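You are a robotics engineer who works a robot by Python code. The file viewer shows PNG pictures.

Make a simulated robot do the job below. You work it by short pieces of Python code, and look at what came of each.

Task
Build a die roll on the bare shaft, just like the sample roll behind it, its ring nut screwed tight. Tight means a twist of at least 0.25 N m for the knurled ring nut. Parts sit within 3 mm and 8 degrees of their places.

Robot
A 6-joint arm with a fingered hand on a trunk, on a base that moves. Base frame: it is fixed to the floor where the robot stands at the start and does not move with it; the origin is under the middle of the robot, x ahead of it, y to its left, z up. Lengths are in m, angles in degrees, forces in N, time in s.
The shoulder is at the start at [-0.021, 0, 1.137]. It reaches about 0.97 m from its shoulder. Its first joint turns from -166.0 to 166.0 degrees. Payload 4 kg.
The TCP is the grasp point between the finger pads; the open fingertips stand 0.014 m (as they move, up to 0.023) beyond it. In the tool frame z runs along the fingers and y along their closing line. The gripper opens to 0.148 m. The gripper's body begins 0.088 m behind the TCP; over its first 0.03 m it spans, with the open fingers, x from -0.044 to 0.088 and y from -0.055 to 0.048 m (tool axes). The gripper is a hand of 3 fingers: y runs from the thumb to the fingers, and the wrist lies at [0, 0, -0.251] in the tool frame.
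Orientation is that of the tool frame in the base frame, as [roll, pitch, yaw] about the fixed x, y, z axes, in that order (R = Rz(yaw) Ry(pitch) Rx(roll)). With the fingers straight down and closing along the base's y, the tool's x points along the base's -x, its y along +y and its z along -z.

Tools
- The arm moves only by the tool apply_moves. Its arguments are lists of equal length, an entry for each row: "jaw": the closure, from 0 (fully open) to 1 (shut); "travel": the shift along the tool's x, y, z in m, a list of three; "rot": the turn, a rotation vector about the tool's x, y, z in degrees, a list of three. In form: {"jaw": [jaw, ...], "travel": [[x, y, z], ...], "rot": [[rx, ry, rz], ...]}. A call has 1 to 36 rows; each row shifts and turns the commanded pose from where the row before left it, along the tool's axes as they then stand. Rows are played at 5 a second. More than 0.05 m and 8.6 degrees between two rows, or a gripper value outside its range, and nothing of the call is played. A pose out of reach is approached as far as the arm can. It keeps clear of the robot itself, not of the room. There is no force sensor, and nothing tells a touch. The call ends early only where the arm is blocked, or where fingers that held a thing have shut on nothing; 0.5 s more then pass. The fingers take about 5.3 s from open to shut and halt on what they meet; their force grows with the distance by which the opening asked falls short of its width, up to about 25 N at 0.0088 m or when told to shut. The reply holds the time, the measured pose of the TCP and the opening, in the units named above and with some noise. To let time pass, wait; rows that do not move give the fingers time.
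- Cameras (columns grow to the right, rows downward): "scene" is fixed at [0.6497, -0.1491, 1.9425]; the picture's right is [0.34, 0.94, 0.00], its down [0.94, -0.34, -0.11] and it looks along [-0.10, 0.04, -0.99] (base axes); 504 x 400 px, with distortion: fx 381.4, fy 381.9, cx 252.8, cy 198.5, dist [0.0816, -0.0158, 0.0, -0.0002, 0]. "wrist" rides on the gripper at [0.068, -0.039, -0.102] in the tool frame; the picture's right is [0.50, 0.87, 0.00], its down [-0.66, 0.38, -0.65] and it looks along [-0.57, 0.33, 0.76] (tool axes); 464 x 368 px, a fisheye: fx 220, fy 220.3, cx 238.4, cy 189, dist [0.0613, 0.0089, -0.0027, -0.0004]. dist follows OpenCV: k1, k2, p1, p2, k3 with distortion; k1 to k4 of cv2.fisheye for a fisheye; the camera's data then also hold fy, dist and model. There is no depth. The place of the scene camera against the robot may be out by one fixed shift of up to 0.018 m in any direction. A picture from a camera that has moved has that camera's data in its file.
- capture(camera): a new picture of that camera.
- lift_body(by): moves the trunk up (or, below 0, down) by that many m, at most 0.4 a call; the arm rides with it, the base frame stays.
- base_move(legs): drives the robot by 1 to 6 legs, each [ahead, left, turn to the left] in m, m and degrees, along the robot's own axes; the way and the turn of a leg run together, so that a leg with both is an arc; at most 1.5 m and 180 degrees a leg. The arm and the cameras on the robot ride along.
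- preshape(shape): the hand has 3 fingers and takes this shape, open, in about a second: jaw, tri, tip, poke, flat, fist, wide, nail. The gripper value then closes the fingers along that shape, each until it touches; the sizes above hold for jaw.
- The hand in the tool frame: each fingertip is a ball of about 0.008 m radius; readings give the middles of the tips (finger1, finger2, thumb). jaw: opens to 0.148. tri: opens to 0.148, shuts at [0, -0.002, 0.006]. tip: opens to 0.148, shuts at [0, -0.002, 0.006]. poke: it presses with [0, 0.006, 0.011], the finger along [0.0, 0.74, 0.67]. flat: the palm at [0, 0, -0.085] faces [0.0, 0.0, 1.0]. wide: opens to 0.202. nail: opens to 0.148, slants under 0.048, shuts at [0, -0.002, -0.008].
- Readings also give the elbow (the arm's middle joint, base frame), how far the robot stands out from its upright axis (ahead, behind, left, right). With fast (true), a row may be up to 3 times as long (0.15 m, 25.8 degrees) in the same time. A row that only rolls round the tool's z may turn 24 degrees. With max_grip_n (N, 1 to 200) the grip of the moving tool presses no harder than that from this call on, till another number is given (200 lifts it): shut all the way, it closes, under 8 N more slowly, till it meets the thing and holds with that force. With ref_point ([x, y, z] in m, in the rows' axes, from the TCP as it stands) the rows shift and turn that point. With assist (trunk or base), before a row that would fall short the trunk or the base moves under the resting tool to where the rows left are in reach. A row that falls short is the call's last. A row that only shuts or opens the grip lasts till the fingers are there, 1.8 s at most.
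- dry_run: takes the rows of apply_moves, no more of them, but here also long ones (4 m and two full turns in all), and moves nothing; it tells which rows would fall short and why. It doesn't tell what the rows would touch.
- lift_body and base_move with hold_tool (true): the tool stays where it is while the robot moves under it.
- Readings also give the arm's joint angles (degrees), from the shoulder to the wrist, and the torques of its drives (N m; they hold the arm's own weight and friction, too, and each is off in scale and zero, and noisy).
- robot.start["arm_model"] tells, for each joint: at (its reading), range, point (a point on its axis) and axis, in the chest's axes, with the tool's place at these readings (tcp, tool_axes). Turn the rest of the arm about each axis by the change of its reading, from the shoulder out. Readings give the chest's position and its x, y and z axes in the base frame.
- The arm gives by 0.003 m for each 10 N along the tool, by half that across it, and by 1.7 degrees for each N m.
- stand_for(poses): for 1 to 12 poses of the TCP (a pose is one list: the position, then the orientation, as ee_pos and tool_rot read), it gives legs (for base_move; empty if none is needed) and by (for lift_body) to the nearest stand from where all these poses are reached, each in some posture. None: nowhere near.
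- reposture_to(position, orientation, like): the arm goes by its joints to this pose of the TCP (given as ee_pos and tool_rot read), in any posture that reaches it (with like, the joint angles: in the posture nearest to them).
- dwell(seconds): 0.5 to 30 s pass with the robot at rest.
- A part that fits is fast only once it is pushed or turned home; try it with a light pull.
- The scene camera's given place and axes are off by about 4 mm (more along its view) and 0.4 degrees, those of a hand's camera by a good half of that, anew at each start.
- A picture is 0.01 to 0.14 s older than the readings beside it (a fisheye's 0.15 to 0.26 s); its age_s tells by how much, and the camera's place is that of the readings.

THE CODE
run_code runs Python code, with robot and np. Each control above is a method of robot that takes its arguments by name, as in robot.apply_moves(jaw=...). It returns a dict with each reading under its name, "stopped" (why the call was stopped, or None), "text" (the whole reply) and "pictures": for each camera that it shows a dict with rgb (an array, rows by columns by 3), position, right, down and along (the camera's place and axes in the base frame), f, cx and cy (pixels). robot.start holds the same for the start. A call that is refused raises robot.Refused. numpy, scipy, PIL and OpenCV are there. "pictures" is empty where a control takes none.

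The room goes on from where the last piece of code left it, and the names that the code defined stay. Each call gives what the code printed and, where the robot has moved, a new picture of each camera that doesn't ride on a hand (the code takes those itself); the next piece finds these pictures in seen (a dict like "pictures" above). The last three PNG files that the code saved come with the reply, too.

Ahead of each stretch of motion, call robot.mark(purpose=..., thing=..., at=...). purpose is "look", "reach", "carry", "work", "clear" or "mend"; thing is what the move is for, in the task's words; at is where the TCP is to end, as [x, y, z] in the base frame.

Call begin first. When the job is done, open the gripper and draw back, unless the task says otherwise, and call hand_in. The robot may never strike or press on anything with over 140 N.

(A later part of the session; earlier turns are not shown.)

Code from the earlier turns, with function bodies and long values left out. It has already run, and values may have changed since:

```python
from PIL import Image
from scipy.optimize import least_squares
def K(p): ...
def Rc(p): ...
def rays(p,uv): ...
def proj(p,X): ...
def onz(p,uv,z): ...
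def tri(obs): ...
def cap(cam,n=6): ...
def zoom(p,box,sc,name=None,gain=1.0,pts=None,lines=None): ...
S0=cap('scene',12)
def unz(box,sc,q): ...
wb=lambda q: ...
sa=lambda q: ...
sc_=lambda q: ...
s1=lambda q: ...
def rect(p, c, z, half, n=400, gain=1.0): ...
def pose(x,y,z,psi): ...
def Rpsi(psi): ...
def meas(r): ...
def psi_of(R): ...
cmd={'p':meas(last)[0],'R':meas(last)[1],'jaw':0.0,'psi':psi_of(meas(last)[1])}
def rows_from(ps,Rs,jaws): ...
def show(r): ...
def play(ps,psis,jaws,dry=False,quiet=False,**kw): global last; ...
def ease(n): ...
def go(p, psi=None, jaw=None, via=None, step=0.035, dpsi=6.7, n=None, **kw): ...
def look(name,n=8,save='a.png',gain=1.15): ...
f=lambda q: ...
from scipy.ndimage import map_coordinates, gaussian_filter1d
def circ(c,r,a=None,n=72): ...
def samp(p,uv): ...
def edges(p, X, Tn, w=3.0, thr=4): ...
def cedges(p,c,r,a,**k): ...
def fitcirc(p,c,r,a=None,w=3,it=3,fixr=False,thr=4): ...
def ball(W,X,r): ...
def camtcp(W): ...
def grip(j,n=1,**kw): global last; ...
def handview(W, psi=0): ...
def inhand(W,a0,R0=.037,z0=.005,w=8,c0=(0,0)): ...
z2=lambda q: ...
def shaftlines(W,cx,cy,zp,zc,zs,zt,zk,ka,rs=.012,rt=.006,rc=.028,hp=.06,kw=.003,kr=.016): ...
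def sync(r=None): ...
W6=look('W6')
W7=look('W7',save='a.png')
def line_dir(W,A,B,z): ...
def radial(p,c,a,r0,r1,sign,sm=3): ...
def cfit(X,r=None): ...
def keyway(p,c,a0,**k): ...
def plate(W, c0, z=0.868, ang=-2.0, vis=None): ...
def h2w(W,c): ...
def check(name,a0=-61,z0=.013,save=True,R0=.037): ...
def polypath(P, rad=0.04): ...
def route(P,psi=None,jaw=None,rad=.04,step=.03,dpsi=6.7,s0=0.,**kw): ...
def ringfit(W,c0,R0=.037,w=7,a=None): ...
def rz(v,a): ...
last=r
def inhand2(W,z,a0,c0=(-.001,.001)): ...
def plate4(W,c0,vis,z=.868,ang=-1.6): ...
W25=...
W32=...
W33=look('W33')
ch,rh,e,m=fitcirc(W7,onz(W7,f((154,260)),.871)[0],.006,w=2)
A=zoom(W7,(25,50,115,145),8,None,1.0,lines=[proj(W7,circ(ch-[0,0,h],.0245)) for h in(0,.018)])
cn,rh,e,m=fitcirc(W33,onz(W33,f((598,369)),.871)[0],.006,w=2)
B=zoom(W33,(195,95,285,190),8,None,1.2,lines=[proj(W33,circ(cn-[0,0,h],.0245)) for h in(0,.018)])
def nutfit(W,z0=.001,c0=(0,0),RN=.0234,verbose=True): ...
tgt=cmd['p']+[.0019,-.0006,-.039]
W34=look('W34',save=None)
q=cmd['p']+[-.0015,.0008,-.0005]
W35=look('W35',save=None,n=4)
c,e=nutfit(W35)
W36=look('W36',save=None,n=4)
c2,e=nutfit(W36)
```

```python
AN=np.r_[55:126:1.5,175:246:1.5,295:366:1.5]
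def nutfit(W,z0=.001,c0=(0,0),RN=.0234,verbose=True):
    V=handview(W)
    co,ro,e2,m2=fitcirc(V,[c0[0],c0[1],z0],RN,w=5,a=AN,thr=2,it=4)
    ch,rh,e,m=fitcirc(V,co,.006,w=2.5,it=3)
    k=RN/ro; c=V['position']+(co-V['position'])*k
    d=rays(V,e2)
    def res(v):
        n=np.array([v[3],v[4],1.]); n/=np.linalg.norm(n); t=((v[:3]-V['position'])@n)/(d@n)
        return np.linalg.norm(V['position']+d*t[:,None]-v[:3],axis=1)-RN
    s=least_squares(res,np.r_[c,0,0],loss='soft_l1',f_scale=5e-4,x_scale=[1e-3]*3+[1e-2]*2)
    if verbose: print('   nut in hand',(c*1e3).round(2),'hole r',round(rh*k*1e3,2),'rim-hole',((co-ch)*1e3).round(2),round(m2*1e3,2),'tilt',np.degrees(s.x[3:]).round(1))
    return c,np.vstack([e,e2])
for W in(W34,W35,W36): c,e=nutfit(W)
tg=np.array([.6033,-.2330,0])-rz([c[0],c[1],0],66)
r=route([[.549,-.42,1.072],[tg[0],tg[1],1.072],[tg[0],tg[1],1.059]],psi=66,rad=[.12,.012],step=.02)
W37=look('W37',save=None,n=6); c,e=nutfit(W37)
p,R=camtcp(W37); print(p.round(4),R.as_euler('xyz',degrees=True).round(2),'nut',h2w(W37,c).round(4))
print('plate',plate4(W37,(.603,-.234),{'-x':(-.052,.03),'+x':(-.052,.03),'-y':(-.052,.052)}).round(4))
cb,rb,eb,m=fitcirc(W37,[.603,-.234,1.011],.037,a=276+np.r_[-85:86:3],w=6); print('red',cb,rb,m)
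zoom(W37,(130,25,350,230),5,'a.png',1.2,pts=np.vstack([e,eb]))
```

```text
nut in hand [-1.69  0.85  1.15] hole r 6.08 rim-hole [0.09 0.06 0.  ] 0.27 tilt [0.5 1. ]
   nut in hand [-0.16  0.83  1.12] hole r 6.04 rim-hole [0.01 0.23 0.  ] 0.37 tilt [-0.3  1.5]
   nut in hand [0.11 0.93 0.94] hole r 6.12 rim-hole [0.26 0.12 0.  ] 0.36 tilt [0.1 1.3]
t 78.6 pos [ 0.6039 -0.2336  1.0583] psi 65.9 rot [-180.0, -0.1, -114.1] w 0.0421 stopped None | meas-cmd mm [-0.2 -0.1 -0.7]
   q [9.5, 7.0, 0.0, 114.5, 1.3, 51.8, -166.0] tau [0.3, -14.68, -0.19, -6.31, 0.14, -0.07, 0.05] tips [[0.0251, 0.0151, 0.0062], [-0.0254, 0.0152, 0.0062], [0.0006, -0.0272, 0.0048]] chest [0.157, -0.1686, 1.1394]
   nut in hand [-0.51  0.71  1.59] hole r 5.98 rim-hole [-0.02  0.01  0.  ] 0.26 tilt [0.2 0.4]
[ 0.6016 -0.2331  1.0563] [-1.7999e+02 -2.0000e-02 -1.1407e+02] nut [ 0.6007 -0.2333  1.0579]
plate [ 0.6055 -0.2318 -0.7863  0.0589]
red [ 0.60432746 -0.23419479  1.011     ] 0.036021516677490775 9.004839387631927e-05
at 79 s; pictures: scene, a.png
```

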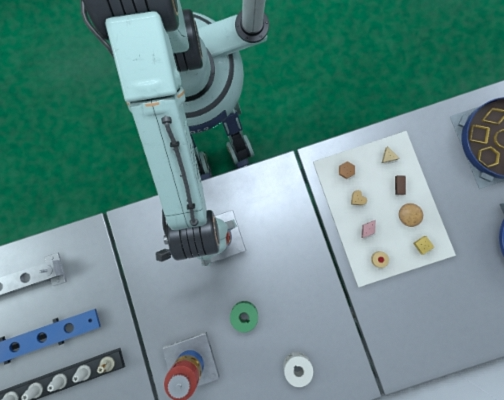

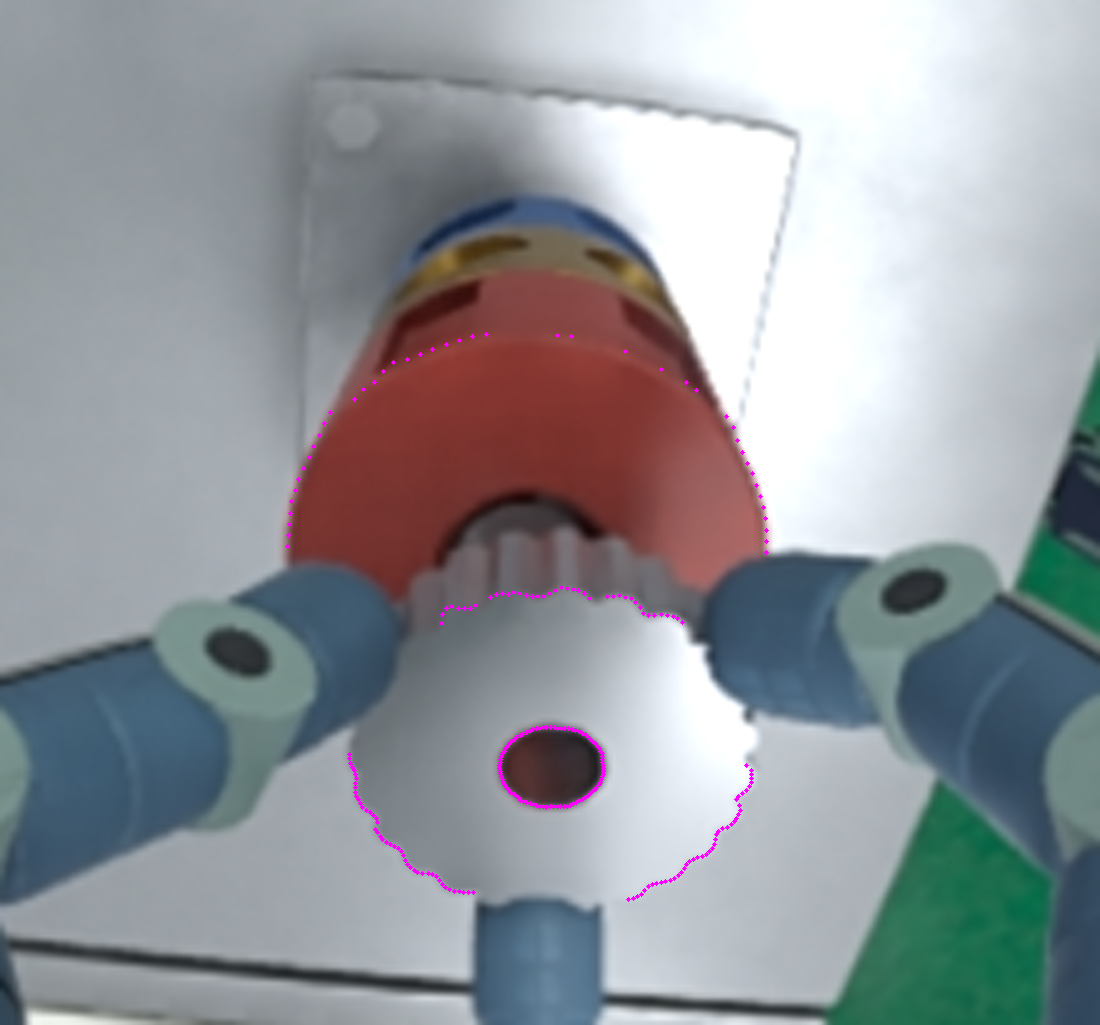

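```python
def stackfit(W,c0,hole=True,span=80):
    V=handview(W); v=np.array(c0,float)
    spec=[(0,.037,np.r_[-span:-62:2,63:span+1:2]),(-.0405,.037,np.r_[-55:56:3]),(-.0825,.037,np.r_[-55:56:3]),(-.124,.037,np.r_[-55:56:3])]
    if hole: spec.append((.001,.0138,np.r_[-50:51:5]))
    for it in range(3):
        E=[cedges(V,v+[0,0,dz],r_,210+a,w=(4 if it==0 else 1.5) if r_>.02 else 1.5,thr=3) for dz,r_,a in spec]
        def res(v): return np.concatenate([np.linalg.norm(onz(V,e,v[2]+dz)[:,:2]-v[:2],axis=1)-r_ for e,(dz,r_,a) in zip(E,spec) if len(e)])
        s=least_squares(res,v,loss='soft_l1',f_scale=2e-4,x_scale=1e-3); v=s.x
    return v,np.vstack(E),[round(float(np.median(np.linalg.norm(onz(V,e,v[2]+dz)[:,:2]-v[:2],axis=1)-r_))*1e3,2) for e,(dz,r_,a) in zip(E,spec) if len(e)]
v,E,m=stackfit(W32,[0,.001,.0154],hole=False,span=100); print('W32',(v*1e3).round(2),m)
v,E,m=stackfit(W37,[.002,-.002,-.048]); print('W37',(v*1e3).round(2),m,h2w(W37,v).round(4))
print('delta world mm',(rz(v-c,66)*1e3).round(2))
zoom(W37,(170,50,310,160),8,'a.png',1.3,pts=E)
```

```text
W32 [1.000e-02 1.080e+00 1.543e+01] [-0.01, -0.17, -0.3, 0.29]
W37 [  2.75  -1.6  -49.36] [0.31, 0.05, -0.15, -0.36, 0.07] [ 0.6041 -0.2313  1.0069]
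delta world mm [  3.44   2.04 -50.95]
at 79 s; pictures: a.png
```

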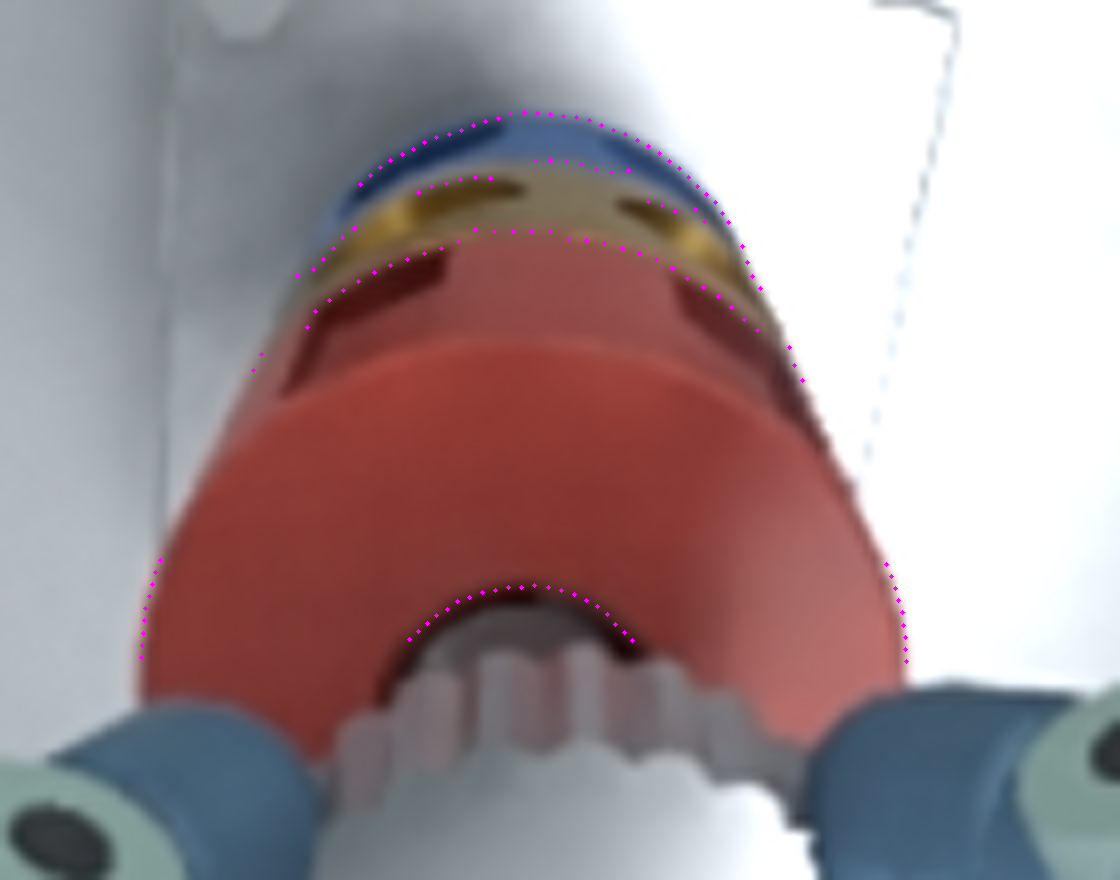

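```python
def nstate(name,z0=None,save=True,n=5):
    W=look(name,save=None,n=n); c,e=nutfit(W,z0=NZ[0]); NZ[0]=c[2]
    p,R=camtcp(W)
    v,E,m=stackfit(W,[0,0,1.010-p[2] if z0 is None else z0],hole=False,span=72)
    print('   camtcp',p.round(4),R.as_euler('xyz',degrees=True).round(2),'stack',(v*1e3).round(2),'stack-nut world mm',(rz(v-c,cmd['psi'])*1e3).round(2),'nut top z',h2w(W,c)[2].round(4))
    if save: zoom(W,(130,25,350,230),4.5,'a.png',1.2,pts=np.vstack([e,E]))
    return W,c,v
NZ=[.001]
r=go(cmd['p']+[.0032,.0015,-.004],n=3)
W38,c,v=nstate('W38')
print('plate',plate4(W38,(.605,-.232),{'-x':(-.052,0),'+x':(-.052,0),'-y':(-.052,.052)}).round(4),h2w(W38,c).round(4))
```

```text
t 79.5 pos [ 0.6066 -0.232   1.0548] psi 65.6 rot [-179.8, -0.2, -114.4] w 0.0419 stopped None | meas-cmd mm [-0.7 -0.  -0.2]
   q [9.2, 7.6, 0.0, 114.0, 1.2, 51.5, -165.5] tau [-2.33, -13.31, -0.27, -5.59, 0.44, -0.12, 0.07] tips [[0.0259, 0.0153, 0.0049], [-0.0254, 0.0152, 0.0062], [-0.0003, -0.026, 0.0049]] chest [0.1572, -0.1688, 1.1403]
   nut in hand [-0.24  1.38  1.07] hole r 6.02 rim-hole [0.01 0.19 0.  ] 0.35 tilt [0.4 1.1]
   camtcp [ 0.6061 -0.2338  1.0544] [-1.7983e+02 -1.4000e-01 -1.1433e+02] stack [ -0.39   2.53 -45.5 ] stack-nut world mm [ -1.11   0.33 -46.56] nut top z 1.0555
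plate [ 0.6052 -0.2332 -1.8012  0.0599] [ 0.6047 -0.2334  1.0555]
at 79 s; pictures: scene, a.png
```

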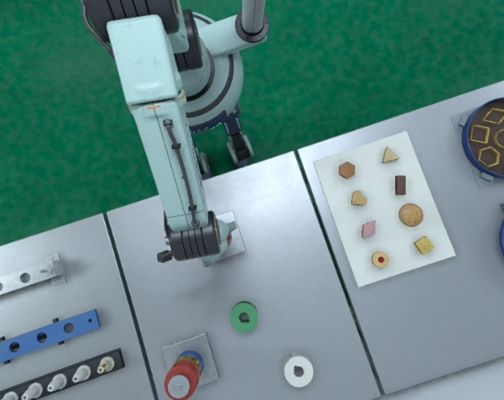

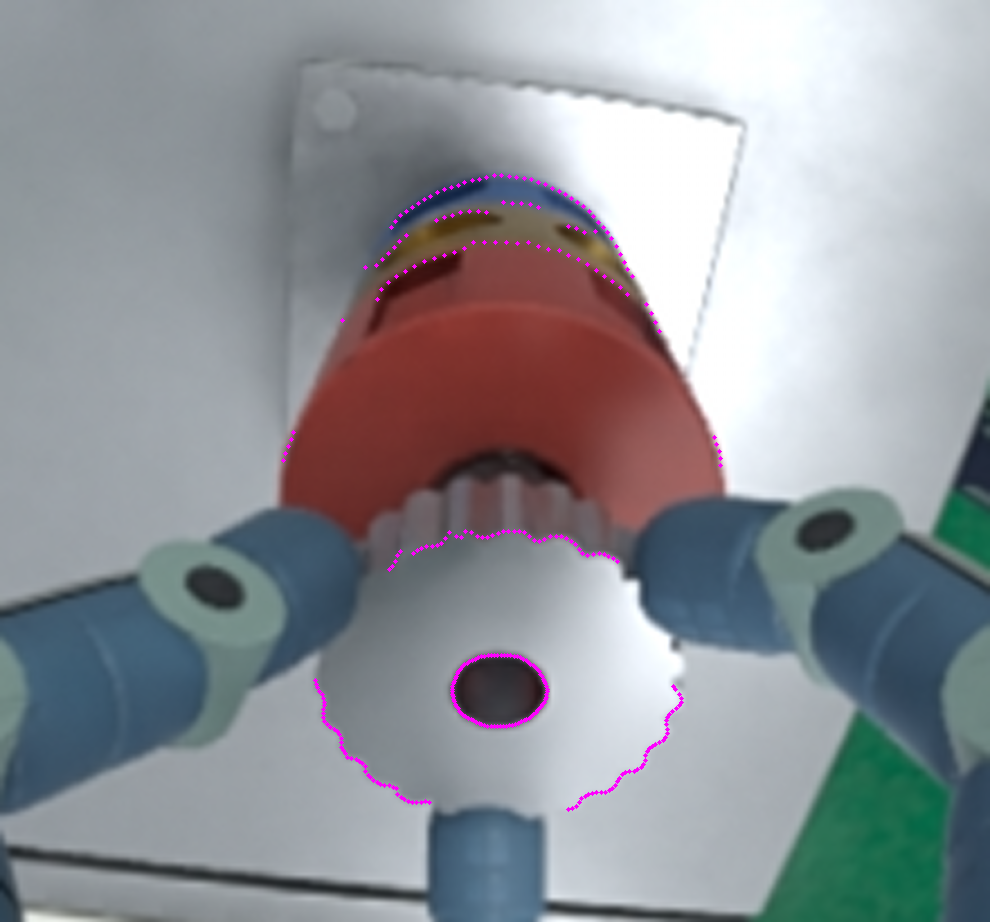

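```python
robot.mark(purpose='work',thing='knurled ring nut',at=[.605,-.233,1.031])
r=go(cmd['p']+[-.0007,-.0006,-.003],n=2)
W39,c,v=nstate('W39')
```

```text
t 80.3 pos [ 0.6063 -0.2338  1.0507] psi 65.7 rot [-179.8, -0.2, -114.3] w 0.0419 stopped None | meas-cmd mm [-0.3 -1.2 -1.3]
   q [9.3, 7.9, 0.0, 114.4, 1.2, 50.8, -165.7] tau [-1.49, -13.6, -0.26, -5.6, 0.55, -0.03, 0.04] tips [[0.0259, 0.0153, 0.006], [-0.0254, 0.0152, 0.0062], [-0.0003, -0.026, 0.0049]] chest [0.1573, -0.1689, 1.1402]
   nut in hand [0.22 1.49 0.43] hole r 6.04 rim-hole [ 0.16 -0.09  0.  ] 0.33 tilt [0.2 1.1]
   camtcp [ 0.6052 -0.2345  1.0497] [-1.7989e+02 -1.0000e-01 -1.1424e+02] stack [  1.     3.05 -46.34] stack-nut world mm [ -1.11   1.34 -46.78] nut top z 1.0501
at 80 s; pictures: scene, a.png
```

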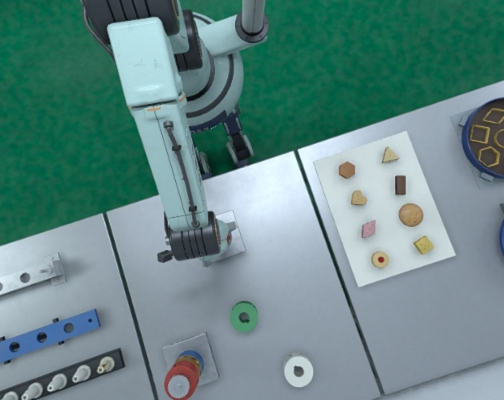

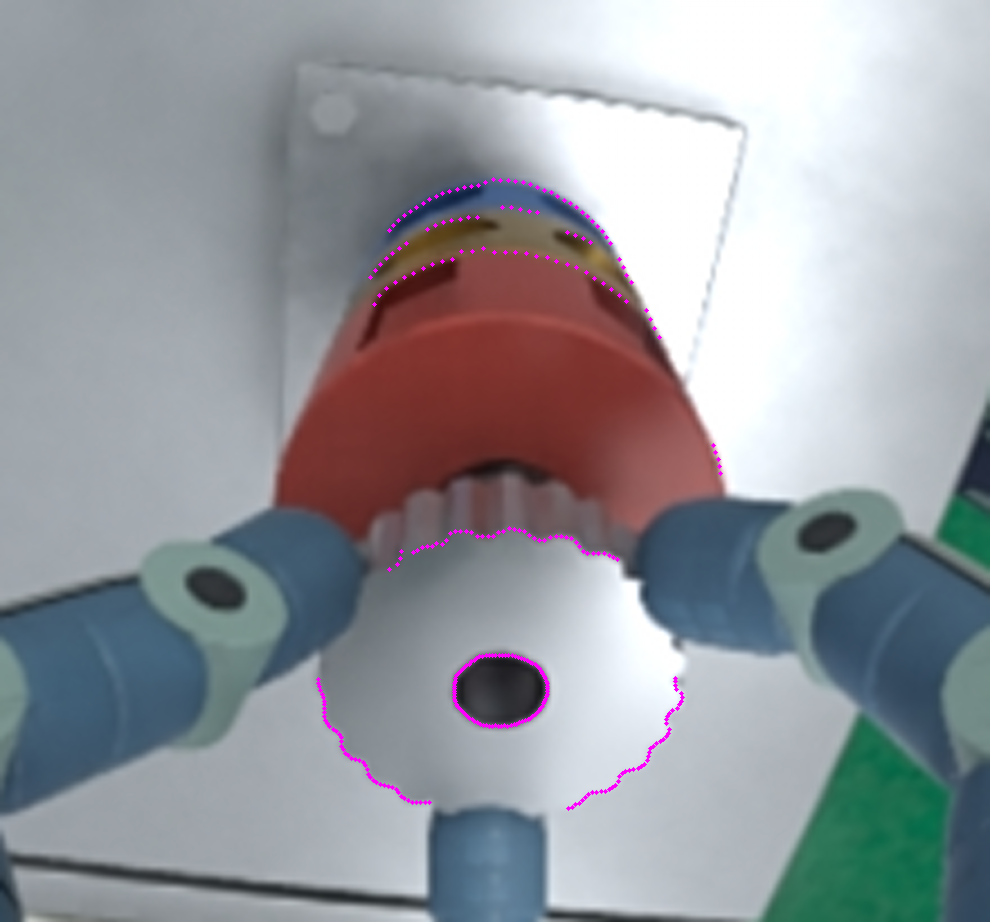

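```python
def gap(W,c):
    # height of nut top above the red ring's top, taking both as concentric
    V=handview(W); zz=np.arange(-.055,-.010,.0001); a=210+np.r_[-22:23:1.5]
    I=np.array([samp(V,proj(V,circ([c[0],c[1],z],.037,a))).mean(0) for z in zz])
    q=I[:,0]/(I[:,1]+I[:,2]); g=gaussian_filter1d(q,8,order=1); return c[2]-(zz[g.argmax()]+.001)
def nstate(name,save=True,n=4):
    W=look(name,save=None,n=n); c,e=nutfit(W,z0=NZ[0]); NZ[0]=c[2]; p,R=camtcp(W); g=gap(W,c)
    print('   camtcp',p.round(4),'nut top',h2w(W,c).round(4),'above red mm',round(g*1e3,1))
    if save: zoom(W,(130,25,350,230),4.5,'a.png',1.2,pts=e[::3],lines=[proj(handview(W),circ(c-[0,0,g+.001],.037,210+np.r_[-60:61:3]))])
    return W,c,g
for W in(W38,W39): print(gap(W,nutfit(W,verbose=False)[0]))
r=go(cmd['p']+[-.0003,-.0005,-.003],n=2)
W40,c,g=nstate('W40')
```

```text
0.041866874994091564
0.03696867755552224
t 81.1 pos [ 0.6055 -0.2351  1.0481] psi 65.7 rot [-179.8, -0.2, -114.3] w 0.0419 stopped None | meas-cmd mm [-0.8 -2.  -0.9]
   q [9.5, 8.2, 0.0, 114.6, 1.3, 50.4, -165.9] tau [-0.33, -14.16, -0.19, -6.1, 0.22, -0.13, 0.01] tips [[0.0259, 0.0153, 0.006], [-0.0254, 0.0152, 0.0062], [-0.0003, -0.026, 0.0049]] chest [0.1574, -0.1686, 1.1402]
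   nut in hand [-0.78  1.02  1.64] hole r 5.97 rim-hole [-0.08 -0.09  0.  ] 0.31 tilt [0.1 0. ]
   camtcp [ 0.6059 -0.2342  1.0475] nut top [ 0.6047 -0.2345  1.0491] above red mm 30.5
at 81 s; pictures: scene, a.png
```

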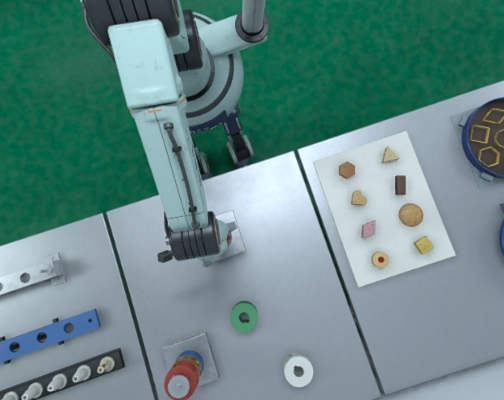

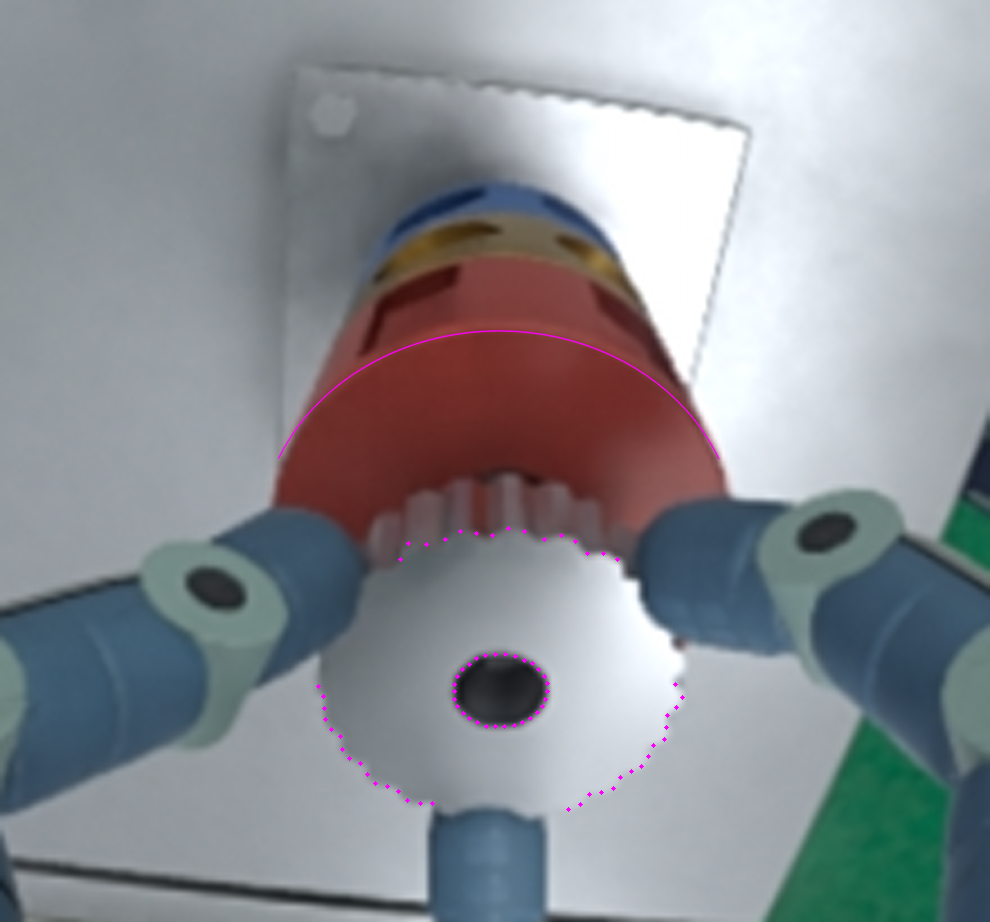

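```python
for i in range(4):
    r=go(cmd['p']+[0,0,-.0035],n=1)
    t=r['joint torques']
    if t[1]>-12.8 and t[3]>-4.8: break
W41,c,g=nstate('W41')
```

```text
t 81.5 pos [ 0.6057 -0.2338  1.043 ] psi 65.7 rot [-179.9, -0.2, -114.3] w 0.0419 stopped None | meas-cmd mm [-0.6 -0.7 -2.5]
   q [9.5, 8.5, 0.0, 114.9, 1.4, 49.8, -166.0] tau [-0.66, -15.14, -0.38, -5.99, 0.12, -0.13, 0.05] tips [[0.0259, 0.0153, 0.006], [-0.0254, 0.0152, 0.0062], [-0.0003, -0.026, 0.0049]] chest [0.1576, -0.1686, 1.1403]
t 82.0 pos [ 0.6065 -0.2343  1.0412] psi 65.7 rot [-179.9, -0.2, -114.3] w 0.0419 stopped None | meas-cmd mm [ 0.2 -1.2 -0.8]
   q [9.4, 8.8, 0.0, 115.0, 1.3, 49.4, -165.8] tau [-1.56, -14.98, -0.35, -5.91, 0.44, -0.16, 0.09] tips [[0.0259, 0.0153, 0.006], [-0.0254, 0.0152, 0.0062], [-0.0003, -0.026, 0.0049]] chest [0.1574, -0.1689, 1.1403]
t 82.5 pos [ 0.607 -0.235  1.037] psi 65.7 rot [-179.8, -0.2, -114.3] w 0.0419 stopped None | meas-cmd mm [ 0.7 -1.9 -1.5]
   q [9.5, 9.1, 0.0, 115.2, 1.4, 48.9, -166.0] tau [-1.06, -14.62, -0.14, -6.52, 0.41, -0.17, 0.01] tips [[0.0259, 0.0153, 0.006], [-0.0261, 0.0151, 0.0048], [-0.0003, -0.026, 0.0049]] chest [0.1574, -0.1687, 1.1403]
t 82.9 pos [ 0.606  -0.2347  1.0376] psi 65.6 rot [-179.7, -0.2, -114.4] w 0.0424 stopped None | meas-cmd mm [-0.3 -1.6  2.6]
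   q [9.4, 9.2, 0.0, 115.2, 1.3, 48.7, -165.9] tau [-2.22, -10.55, -0.25, -4.28, 0.37, -0.16, 0.04] tips [[0.0259, 0.0153, 0.006], [-0.0253, 0.015, 0.0047], [-0.0003, -0.026, 0.0049]] chest [0.1567, -0.1687, 1.1404]
   nut in hand [-1.54  0.95  2.75] hole r 6.12 rim-hole [-0.04  0.03  0.  ] 0.27 tilt [ 0.2 -0.4]
   camtcp [ 0.6051 -0.2344  1.0376] nut top [ 0.6036 -0.2354  1.0404] above red mm 17.9
at 83 s; pictures: scene, a.png
```

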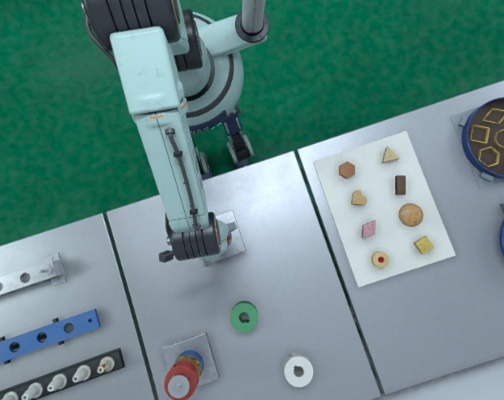

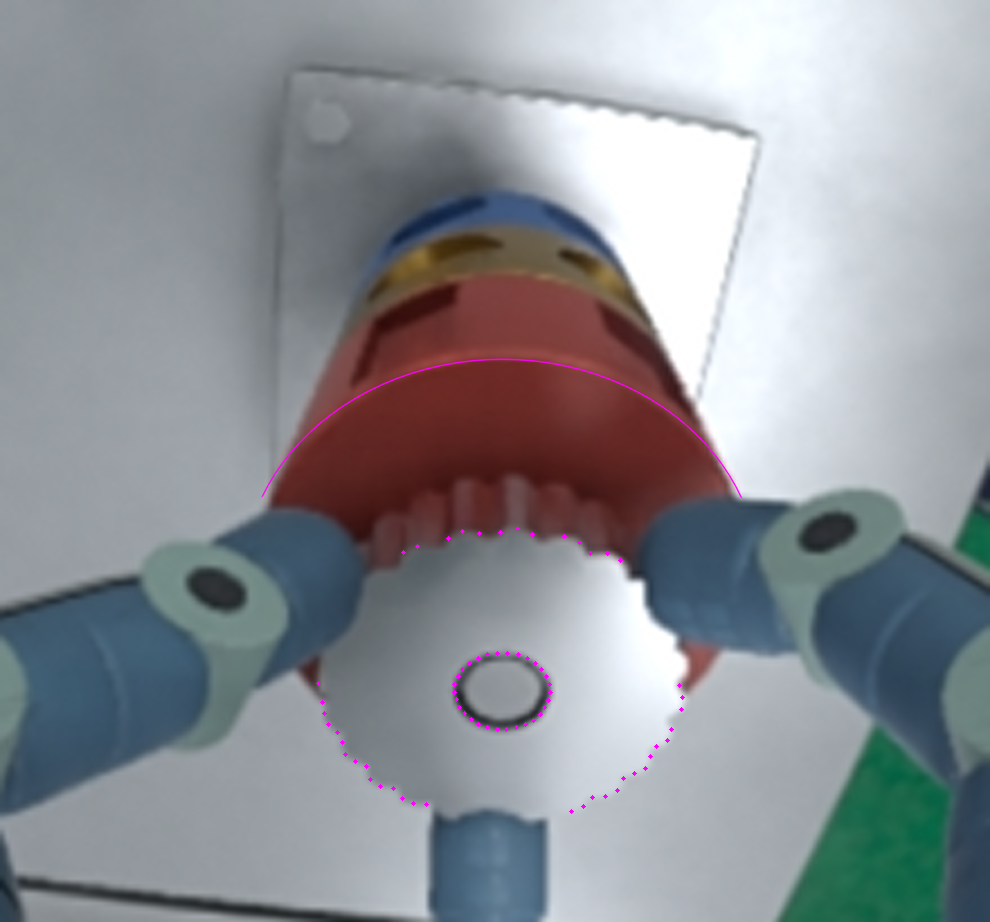

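```python
OFF=np.array([-.0003,.0018,0])
def roll(deg,per=20,**kw):
    # clockwise from above for deg>0, about the nut's axis
    global last
    n=int(np.ceil(abs(deg)/per)); d=deg/n
    r=robot.apply_moves(jaw=[float(cmd['jaw'])]*n,travel=[[0,0,0]]*n,rot=[[0,0,float(d)]]*n,ref_point=[-float(OFF[0]),float(OFF[1]),0],**kw); last=r
    C=cmd['p']+rz(OFF,cmd['psi']); a=cmd['psi']-deg; cmd.update(p=C-rz(OFF,a),psi=a,R=Rpsi(a)); show(r)
    if r['stopped']: print(r['text'])
    return r
def studh(W,c):
    V=handview(W); return zoom(W,(200,145,285,225),6,None,1.1)
ims=[studh(W41,c)]
r=roll(120); W42,c,g=nstate('W42'); ims.append(studh(W42,c))
Image.fromarray(np.hstack(ims)).save('b.png')
```

```text
t 84.4 pos [ 0.6025 -0.2343  1.0373] psi -53.8 rot [-179.9, 0.1, 126.2] w 0.043 stopped None | meas-cmd mm [-0.8 -0.4  2.3]
   q [9.5, 8.8, 0.0, 115.9, 1.3, 48.6, -46.4] tau [-1.14, -12.51, 0.06, -5.35, 0.33, -0.65, 0.07] tips [[0.026, 0.0152, 0.0048], [-0.0258, 0.0151, 0.0056], [0.0006, -0.027, 0.0046]] chest [0.1568, -0.1686, 1.1402]
   nut in hand [-1.67  0.27  3.19] hole r 6.13 rim-hole [-0.13 -0.05  0.  ] 0.22 tilt [-0.3 -0.7]
   camtcp [ 0.6017 -0.235   1.036 ] nut top [ 0.6009 -0.2335  1.0392] above red mm 18.3
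at 84 s; pictures: scene, a.png, b.png
```

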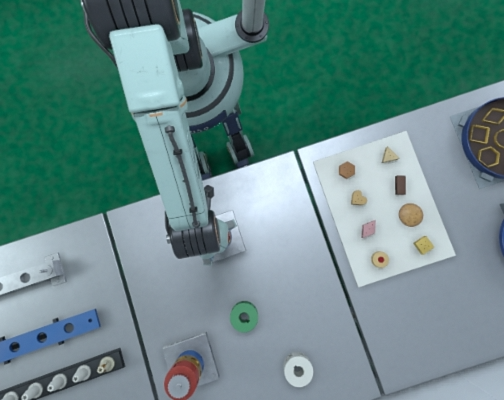

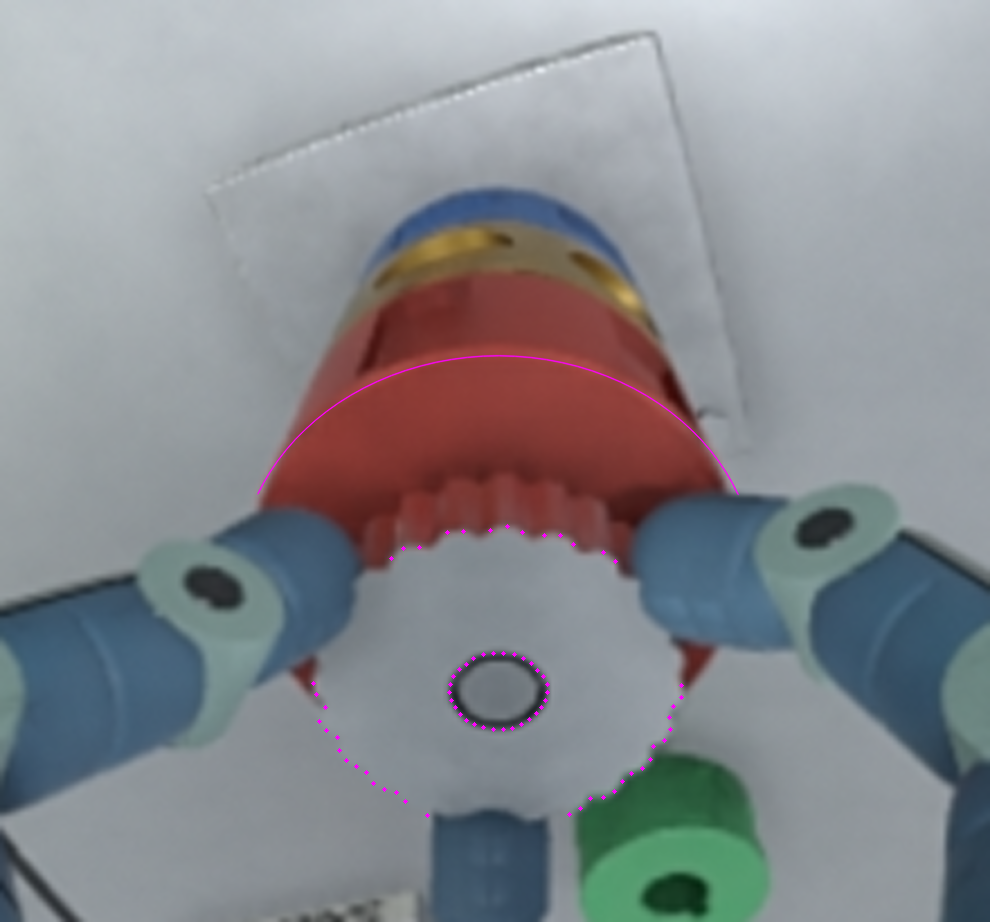

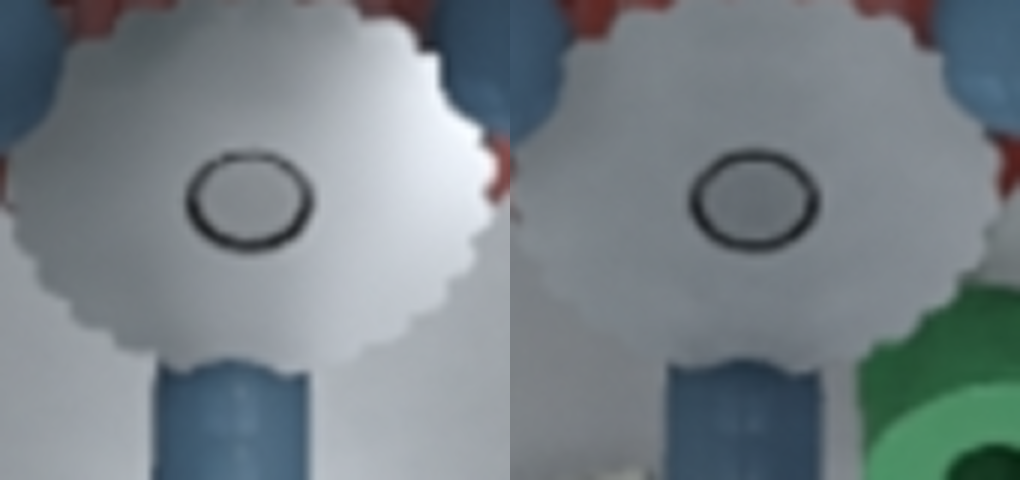

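```python
r=roll(105,per=21)
if r['joint torques'][6]<.2: r=roll(100)
W43,c,g=nstate('W43'); ims.append(studh(W43,c))
Image.fromarray(np.hstack(ims)).save('b.png')
```

```text
t 85.9 pos [ 0.6041 -0.2314  1.0369] psi -159.5 rot [-179.9, 0.1, 20.5] w 0.0433 stopped None | meas-cmd mm [ 0.5 -0.4  1.9]
   q [9.1, 9.0, 0.0, 115.7, 1.5, 48.7, 59.5] tau [-0.24, -11.68, 0.04, -4.64, -0.03, -0.15, 0.04] tips [[0.026, 0.0152, 0.0048], [-0.0258, 0.0151, 0.0056], [0.0001, -0.0264, 0.0055]] chest [0.1571, -0.1684, 1.1403]
t 87.2 pos [ 0.6063 -0.2326  1.0365] psi 100.8 rot [-179.9, -0.1, -79.2] w 0.0427 stopped None | meas-cmd mm [ 0.1 -0.6  1.5]
   q [9.3, 9.2, 0.0, 115.4, 1.5, 48.6, 159.1] tau [-1.45, -12.34, 0.0, -3.53, 0.24, 0.52, 0.07] tips [[0.0262, 0.0145, 0.0056], [-0.0251, 0.0165, 0.0052], [0.0001, -0.0264, 0.0055]] chest [0.1574, -0.1688, 1.1403]
   nut in hand [-1.3   1.47  2.63] hole r 6.18 rim-hole [-0.26  0.13  0.  ] 0.31 tilt [0.5 0.2]
   camtcp [ 0.6055 -0.2331  1.0348] nut top [ 0.6043 -0.2347  1.0375] above red mm 17.2
at 87 s; pictures: scene, a.png, b.png
```

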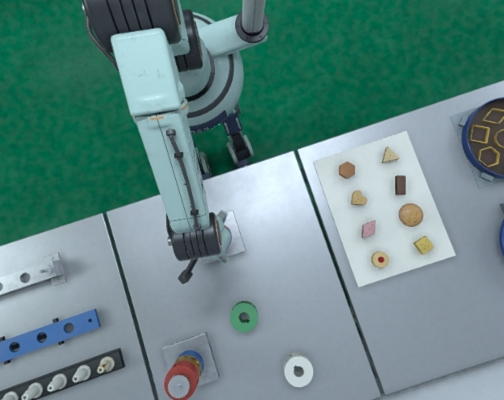

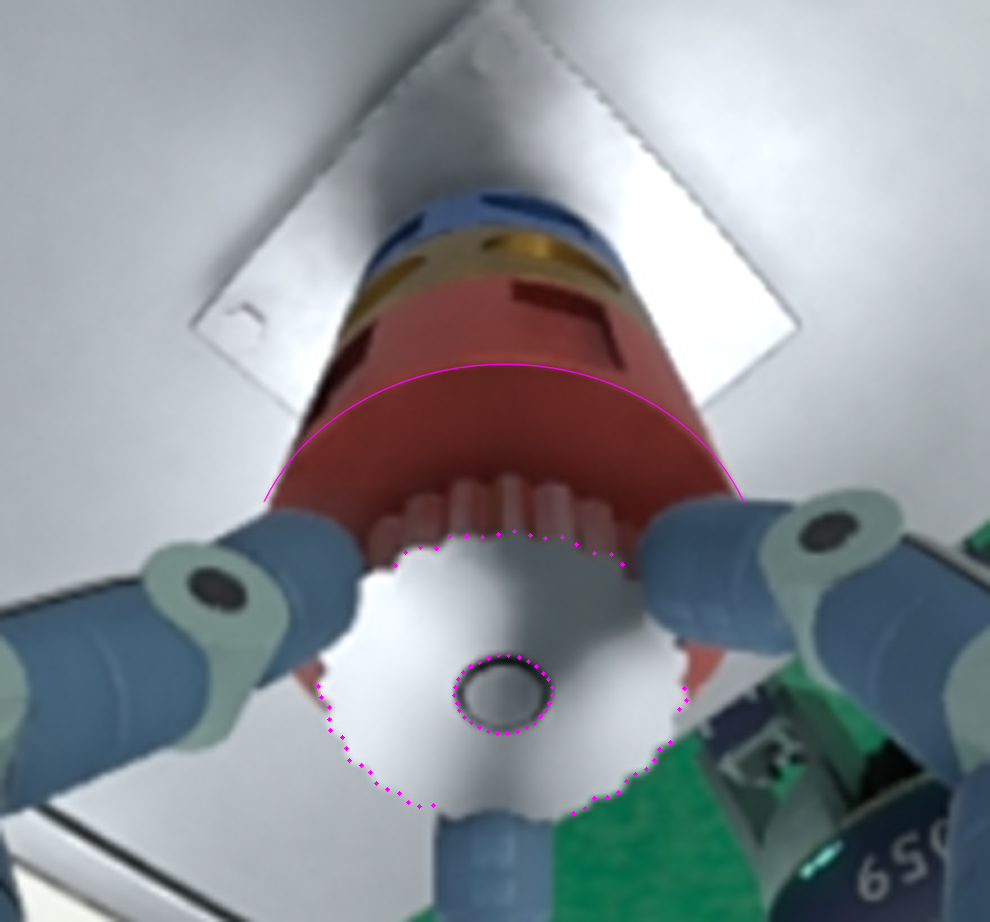

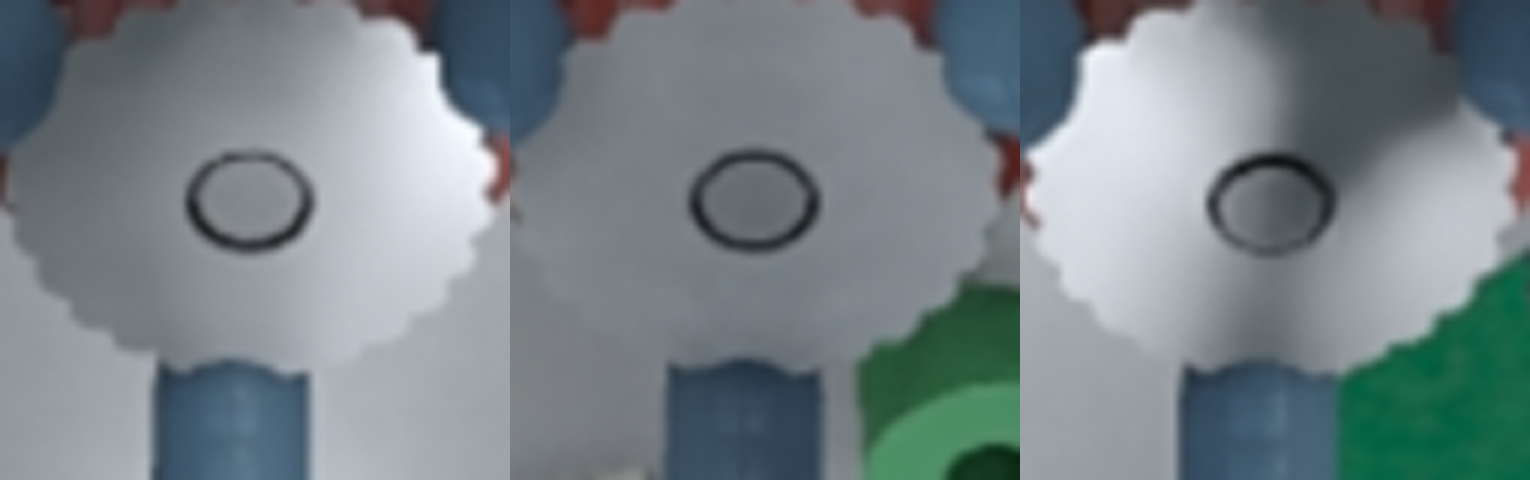

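```python
def rewind(to=66,dz=0.,force=12):
    r=play([cmd['p']+[0,0,dz]]*2,[cmd['psi']]*2,[.56,.56])
    r=roll(cmd['psi']-to,per=23.5)
    W,c,g=nstate('tmp')
    assert np.linalg.norm(c[:2]-[-.8,1e-3*1.2][1]*np.array([-.7,1]))<.004,c
    return grip(1.0,max_grip_n=force)
OFF=np.array([-.0003,.0022,0])
r=rewind(dz=.001)
W44,c,g=nstate('W44')
```

```text
t 88.4 pos [ 0.6058 -0.2329  1.0351] psi 101.2 rot [180.0, 0.1, -78.8] w 0.0668 stopped None | meas-cmd mm [-0.4 -0.9 -0.9]
   q [9.3, 9.3, 0.0, 115.4, 1.6, 48.6, 158.7] tau [-0.54, -13.96, 0.13, -5.7, 0.08, -0.1, -0.01] tips [[0.0354, 0.0197, 0.0061], [-0.0339, 0.0197, 0.0055], [-0.0002, -0.0408, 0.0051]] chest [0.1574, -0.1685, 1.1403]
t 91.7 pos [ 0.6059 -0.2339  1.034 ] psi 66.4 rot [179.6, 0.1, -113.6] w 0.0668 stopped None | meas-cmd mm [-0.4 -0.6 -2. ]
   q [9.5, 9.4, 0.0, 115.3, 1.6, 48.8, -166.7] tau [-0.3, -14.27, -0.33, -5.58, 0.07, -0.06, 0.03] tips [[0.0354, 0.0197, 0.0061], [-0.0339, 0.0197, 0.0055], [-0.0002, -0.0408, 0.0051]] chest [0.1574, -0.1685, 1.1403]
   nut in hand [-1.11  0.28  2.78] hole r 6.18 rim-hole [-0.18 -0.14  0.  ] 0.33 tilt [0.5 0.1]
   camtcp [ 0.605  -0.2338  1.0347] nut top [ 0.6043 -0.2347  1.0375] above red mm 18.4
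t 93.5 pos [ 0.6045 -0.2338  1.0341] psi 66.0 rot [179.8, 0.1, -114.0] w 0.0435 stopped None | meas-cmd mm [-1.8 -0.5 -1.9]
   q [9.5, 9.4, 0.0, 115.4, 1.6, 48.7, -166.5] tau [-0.68, -13.99, -0.09, -6.15, 0.09, -0.28, 0.04] tips [[0.025, 0.0138, 0.0059], [-0.0248, 0.0143, 0.0051], [0.0, -0.0269, 0.0052]] chest [0.1572, -0.1685, 1.1402]
   nut in hand [-1.13 -0.28  3.63] hole r 6.18 rim-hole [-0.17 -0.1   0.  ] 0.34 tilt [ 0.6 -0.2]
   camtcp [ 0.6041 -0.2332  1.035 ] nut top [ 0.6039 -0.2344  1.0386] above red mm 18.1
at 94 s; pictures: scene, a.png
```

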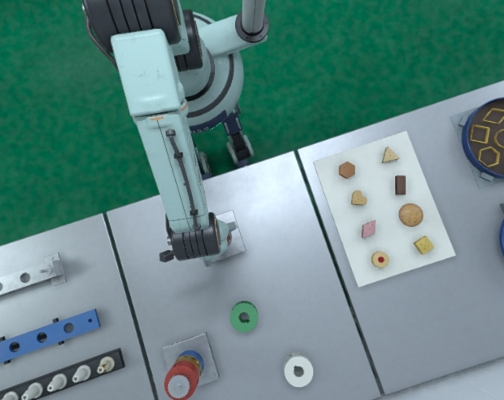

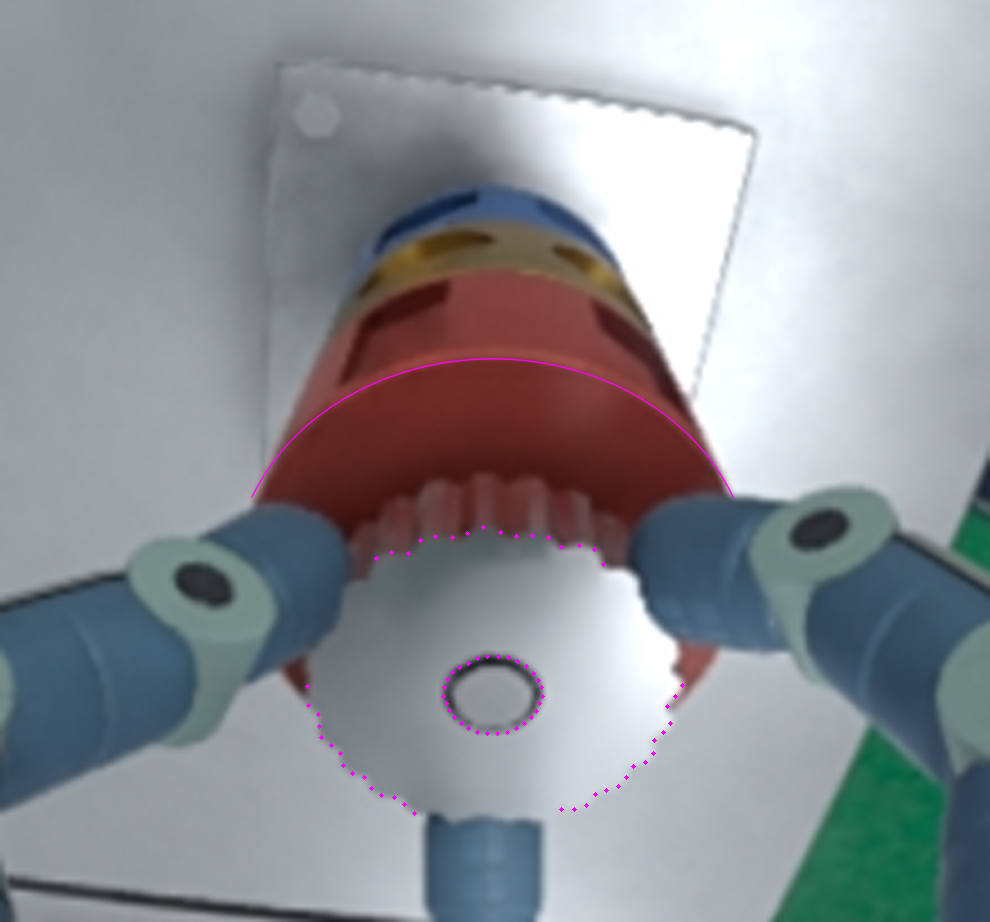

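```python
def screw(deg,per=20,**kw):
    global last
    n=int(np.ceil((deg-8)/per)); d=(deg-8)/n; dz=.0017*deg/360
    r=robot.apply_moves(jaw=[1.]*(n+1),travel=[[0,0,dz]]+[[0,0,0]]*n,rot=[[0,0,8.]]+[[0,0,float(d)]]*n,ref_point=[-float(OFF[0]),float(OFF[1]),0],**kw); last=r
    C=cmd['p']+rz(OFF,cmd['psi'])-[0,0,dz]; a=cmd['psi']-deg; cmd.update(p=C-rz(OFF,a),psi=a,R=Rpsi(a)); show(r)
    lag=(psi_of(meas(r)[1])-a+180)%360-180; print('   lag',round(lag,2))
    if r['stopped']: print(r['text'])
    return r
def stroke(total=324,k=3):
    for i in range(k):
        r=screw(total/k)
        if r['stopped'] or r['joint torques'][6]>.18: return True
    return False
OFF=np.array([-.0001,.0012,0])
tight=stroke(); print(tight)
W45,c,g=nstate('W45'); ims=[studh(W44,c),studh(W45,c)]
Image.fromarray(np.hstack(ims)).save('b.png')
```

```text
t 95.2 pos [ 0.6032 -0.2344  1.0332] psi -42.0 rot [180.0, -0.3, 138.0] w 0.0435 stopped None | meas-cmd mm [-1.2 -0.5 -2.3]
   q [9.6, 9.2, 0.0, 115.8, 1.7, 48.4, -58.6] tau [-0.18, -13.93, 0.13, -6.53, 0.17, -0.19, 0.04] tips [[0.025, 0.0138, 0.0059], [-0.0248, 0.0143, 0.0051], [0.0004, -0.0277, 0.0053]] chest [0.1573, -0.1685, 1.1403]
   lag 0.0
t 96.8 pos [ 0.6036 -0.2335  1.033 ] psi -149.9 rot [-179.9, 0.1, 30.1] w 0.0433 stopped None | meas-cmd mm [-0.9 -1.6 -2. ]
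   q [9.4, 9.3, 0.0, 115.9, 1.6, 48.3, 49.6] tau [0.19, -14.87, -0.18, -6.08, 0.07, -0.24, 0.11] tips [[0.025, 0.0138, 0.0059], [-0.0248, 0.0143, 0.0051], [0.0004, -0.0277, 0.0053]] chest [0.1574, -0.1685, 1.1403]
   lag 0.1
t 98.5 pos [ 0.6038 -0.2325  1.0329] psi 101.5 rot [179.8, 0.1, -78.5] w 0.043 stopped None | meas-cmd mm [-2.5  0.1 -1.6]
   q [9.3, 9.5, 0.0, 115.6, 1.5, 48.3, 158.4] tau [0.21, -14.44, -0.33, -6.33, 0.17, -0.35, -0.02] tips [[0.0254, 0.0148, 0.0066], [-0.0242, 0.0164, 0.0042], [0.0003, -0.0272, 0.0059]] chest [0.1572, -0.1687, 1.1403]
   lag -0.5
False
   nut in hand [-1.36  0.52  4.02] hole r 6.24 rim-hole [-0.11  0.05  0.  ] 0.29 tilt [ 0.4 -0.7]
   camtcp [ 0.6042 -0.2332  1.0313] nut top [ 0.604  -0.2346  1.0353] above red mm 15.6
at 98 s; pictures: scene, a.png, b.png
```

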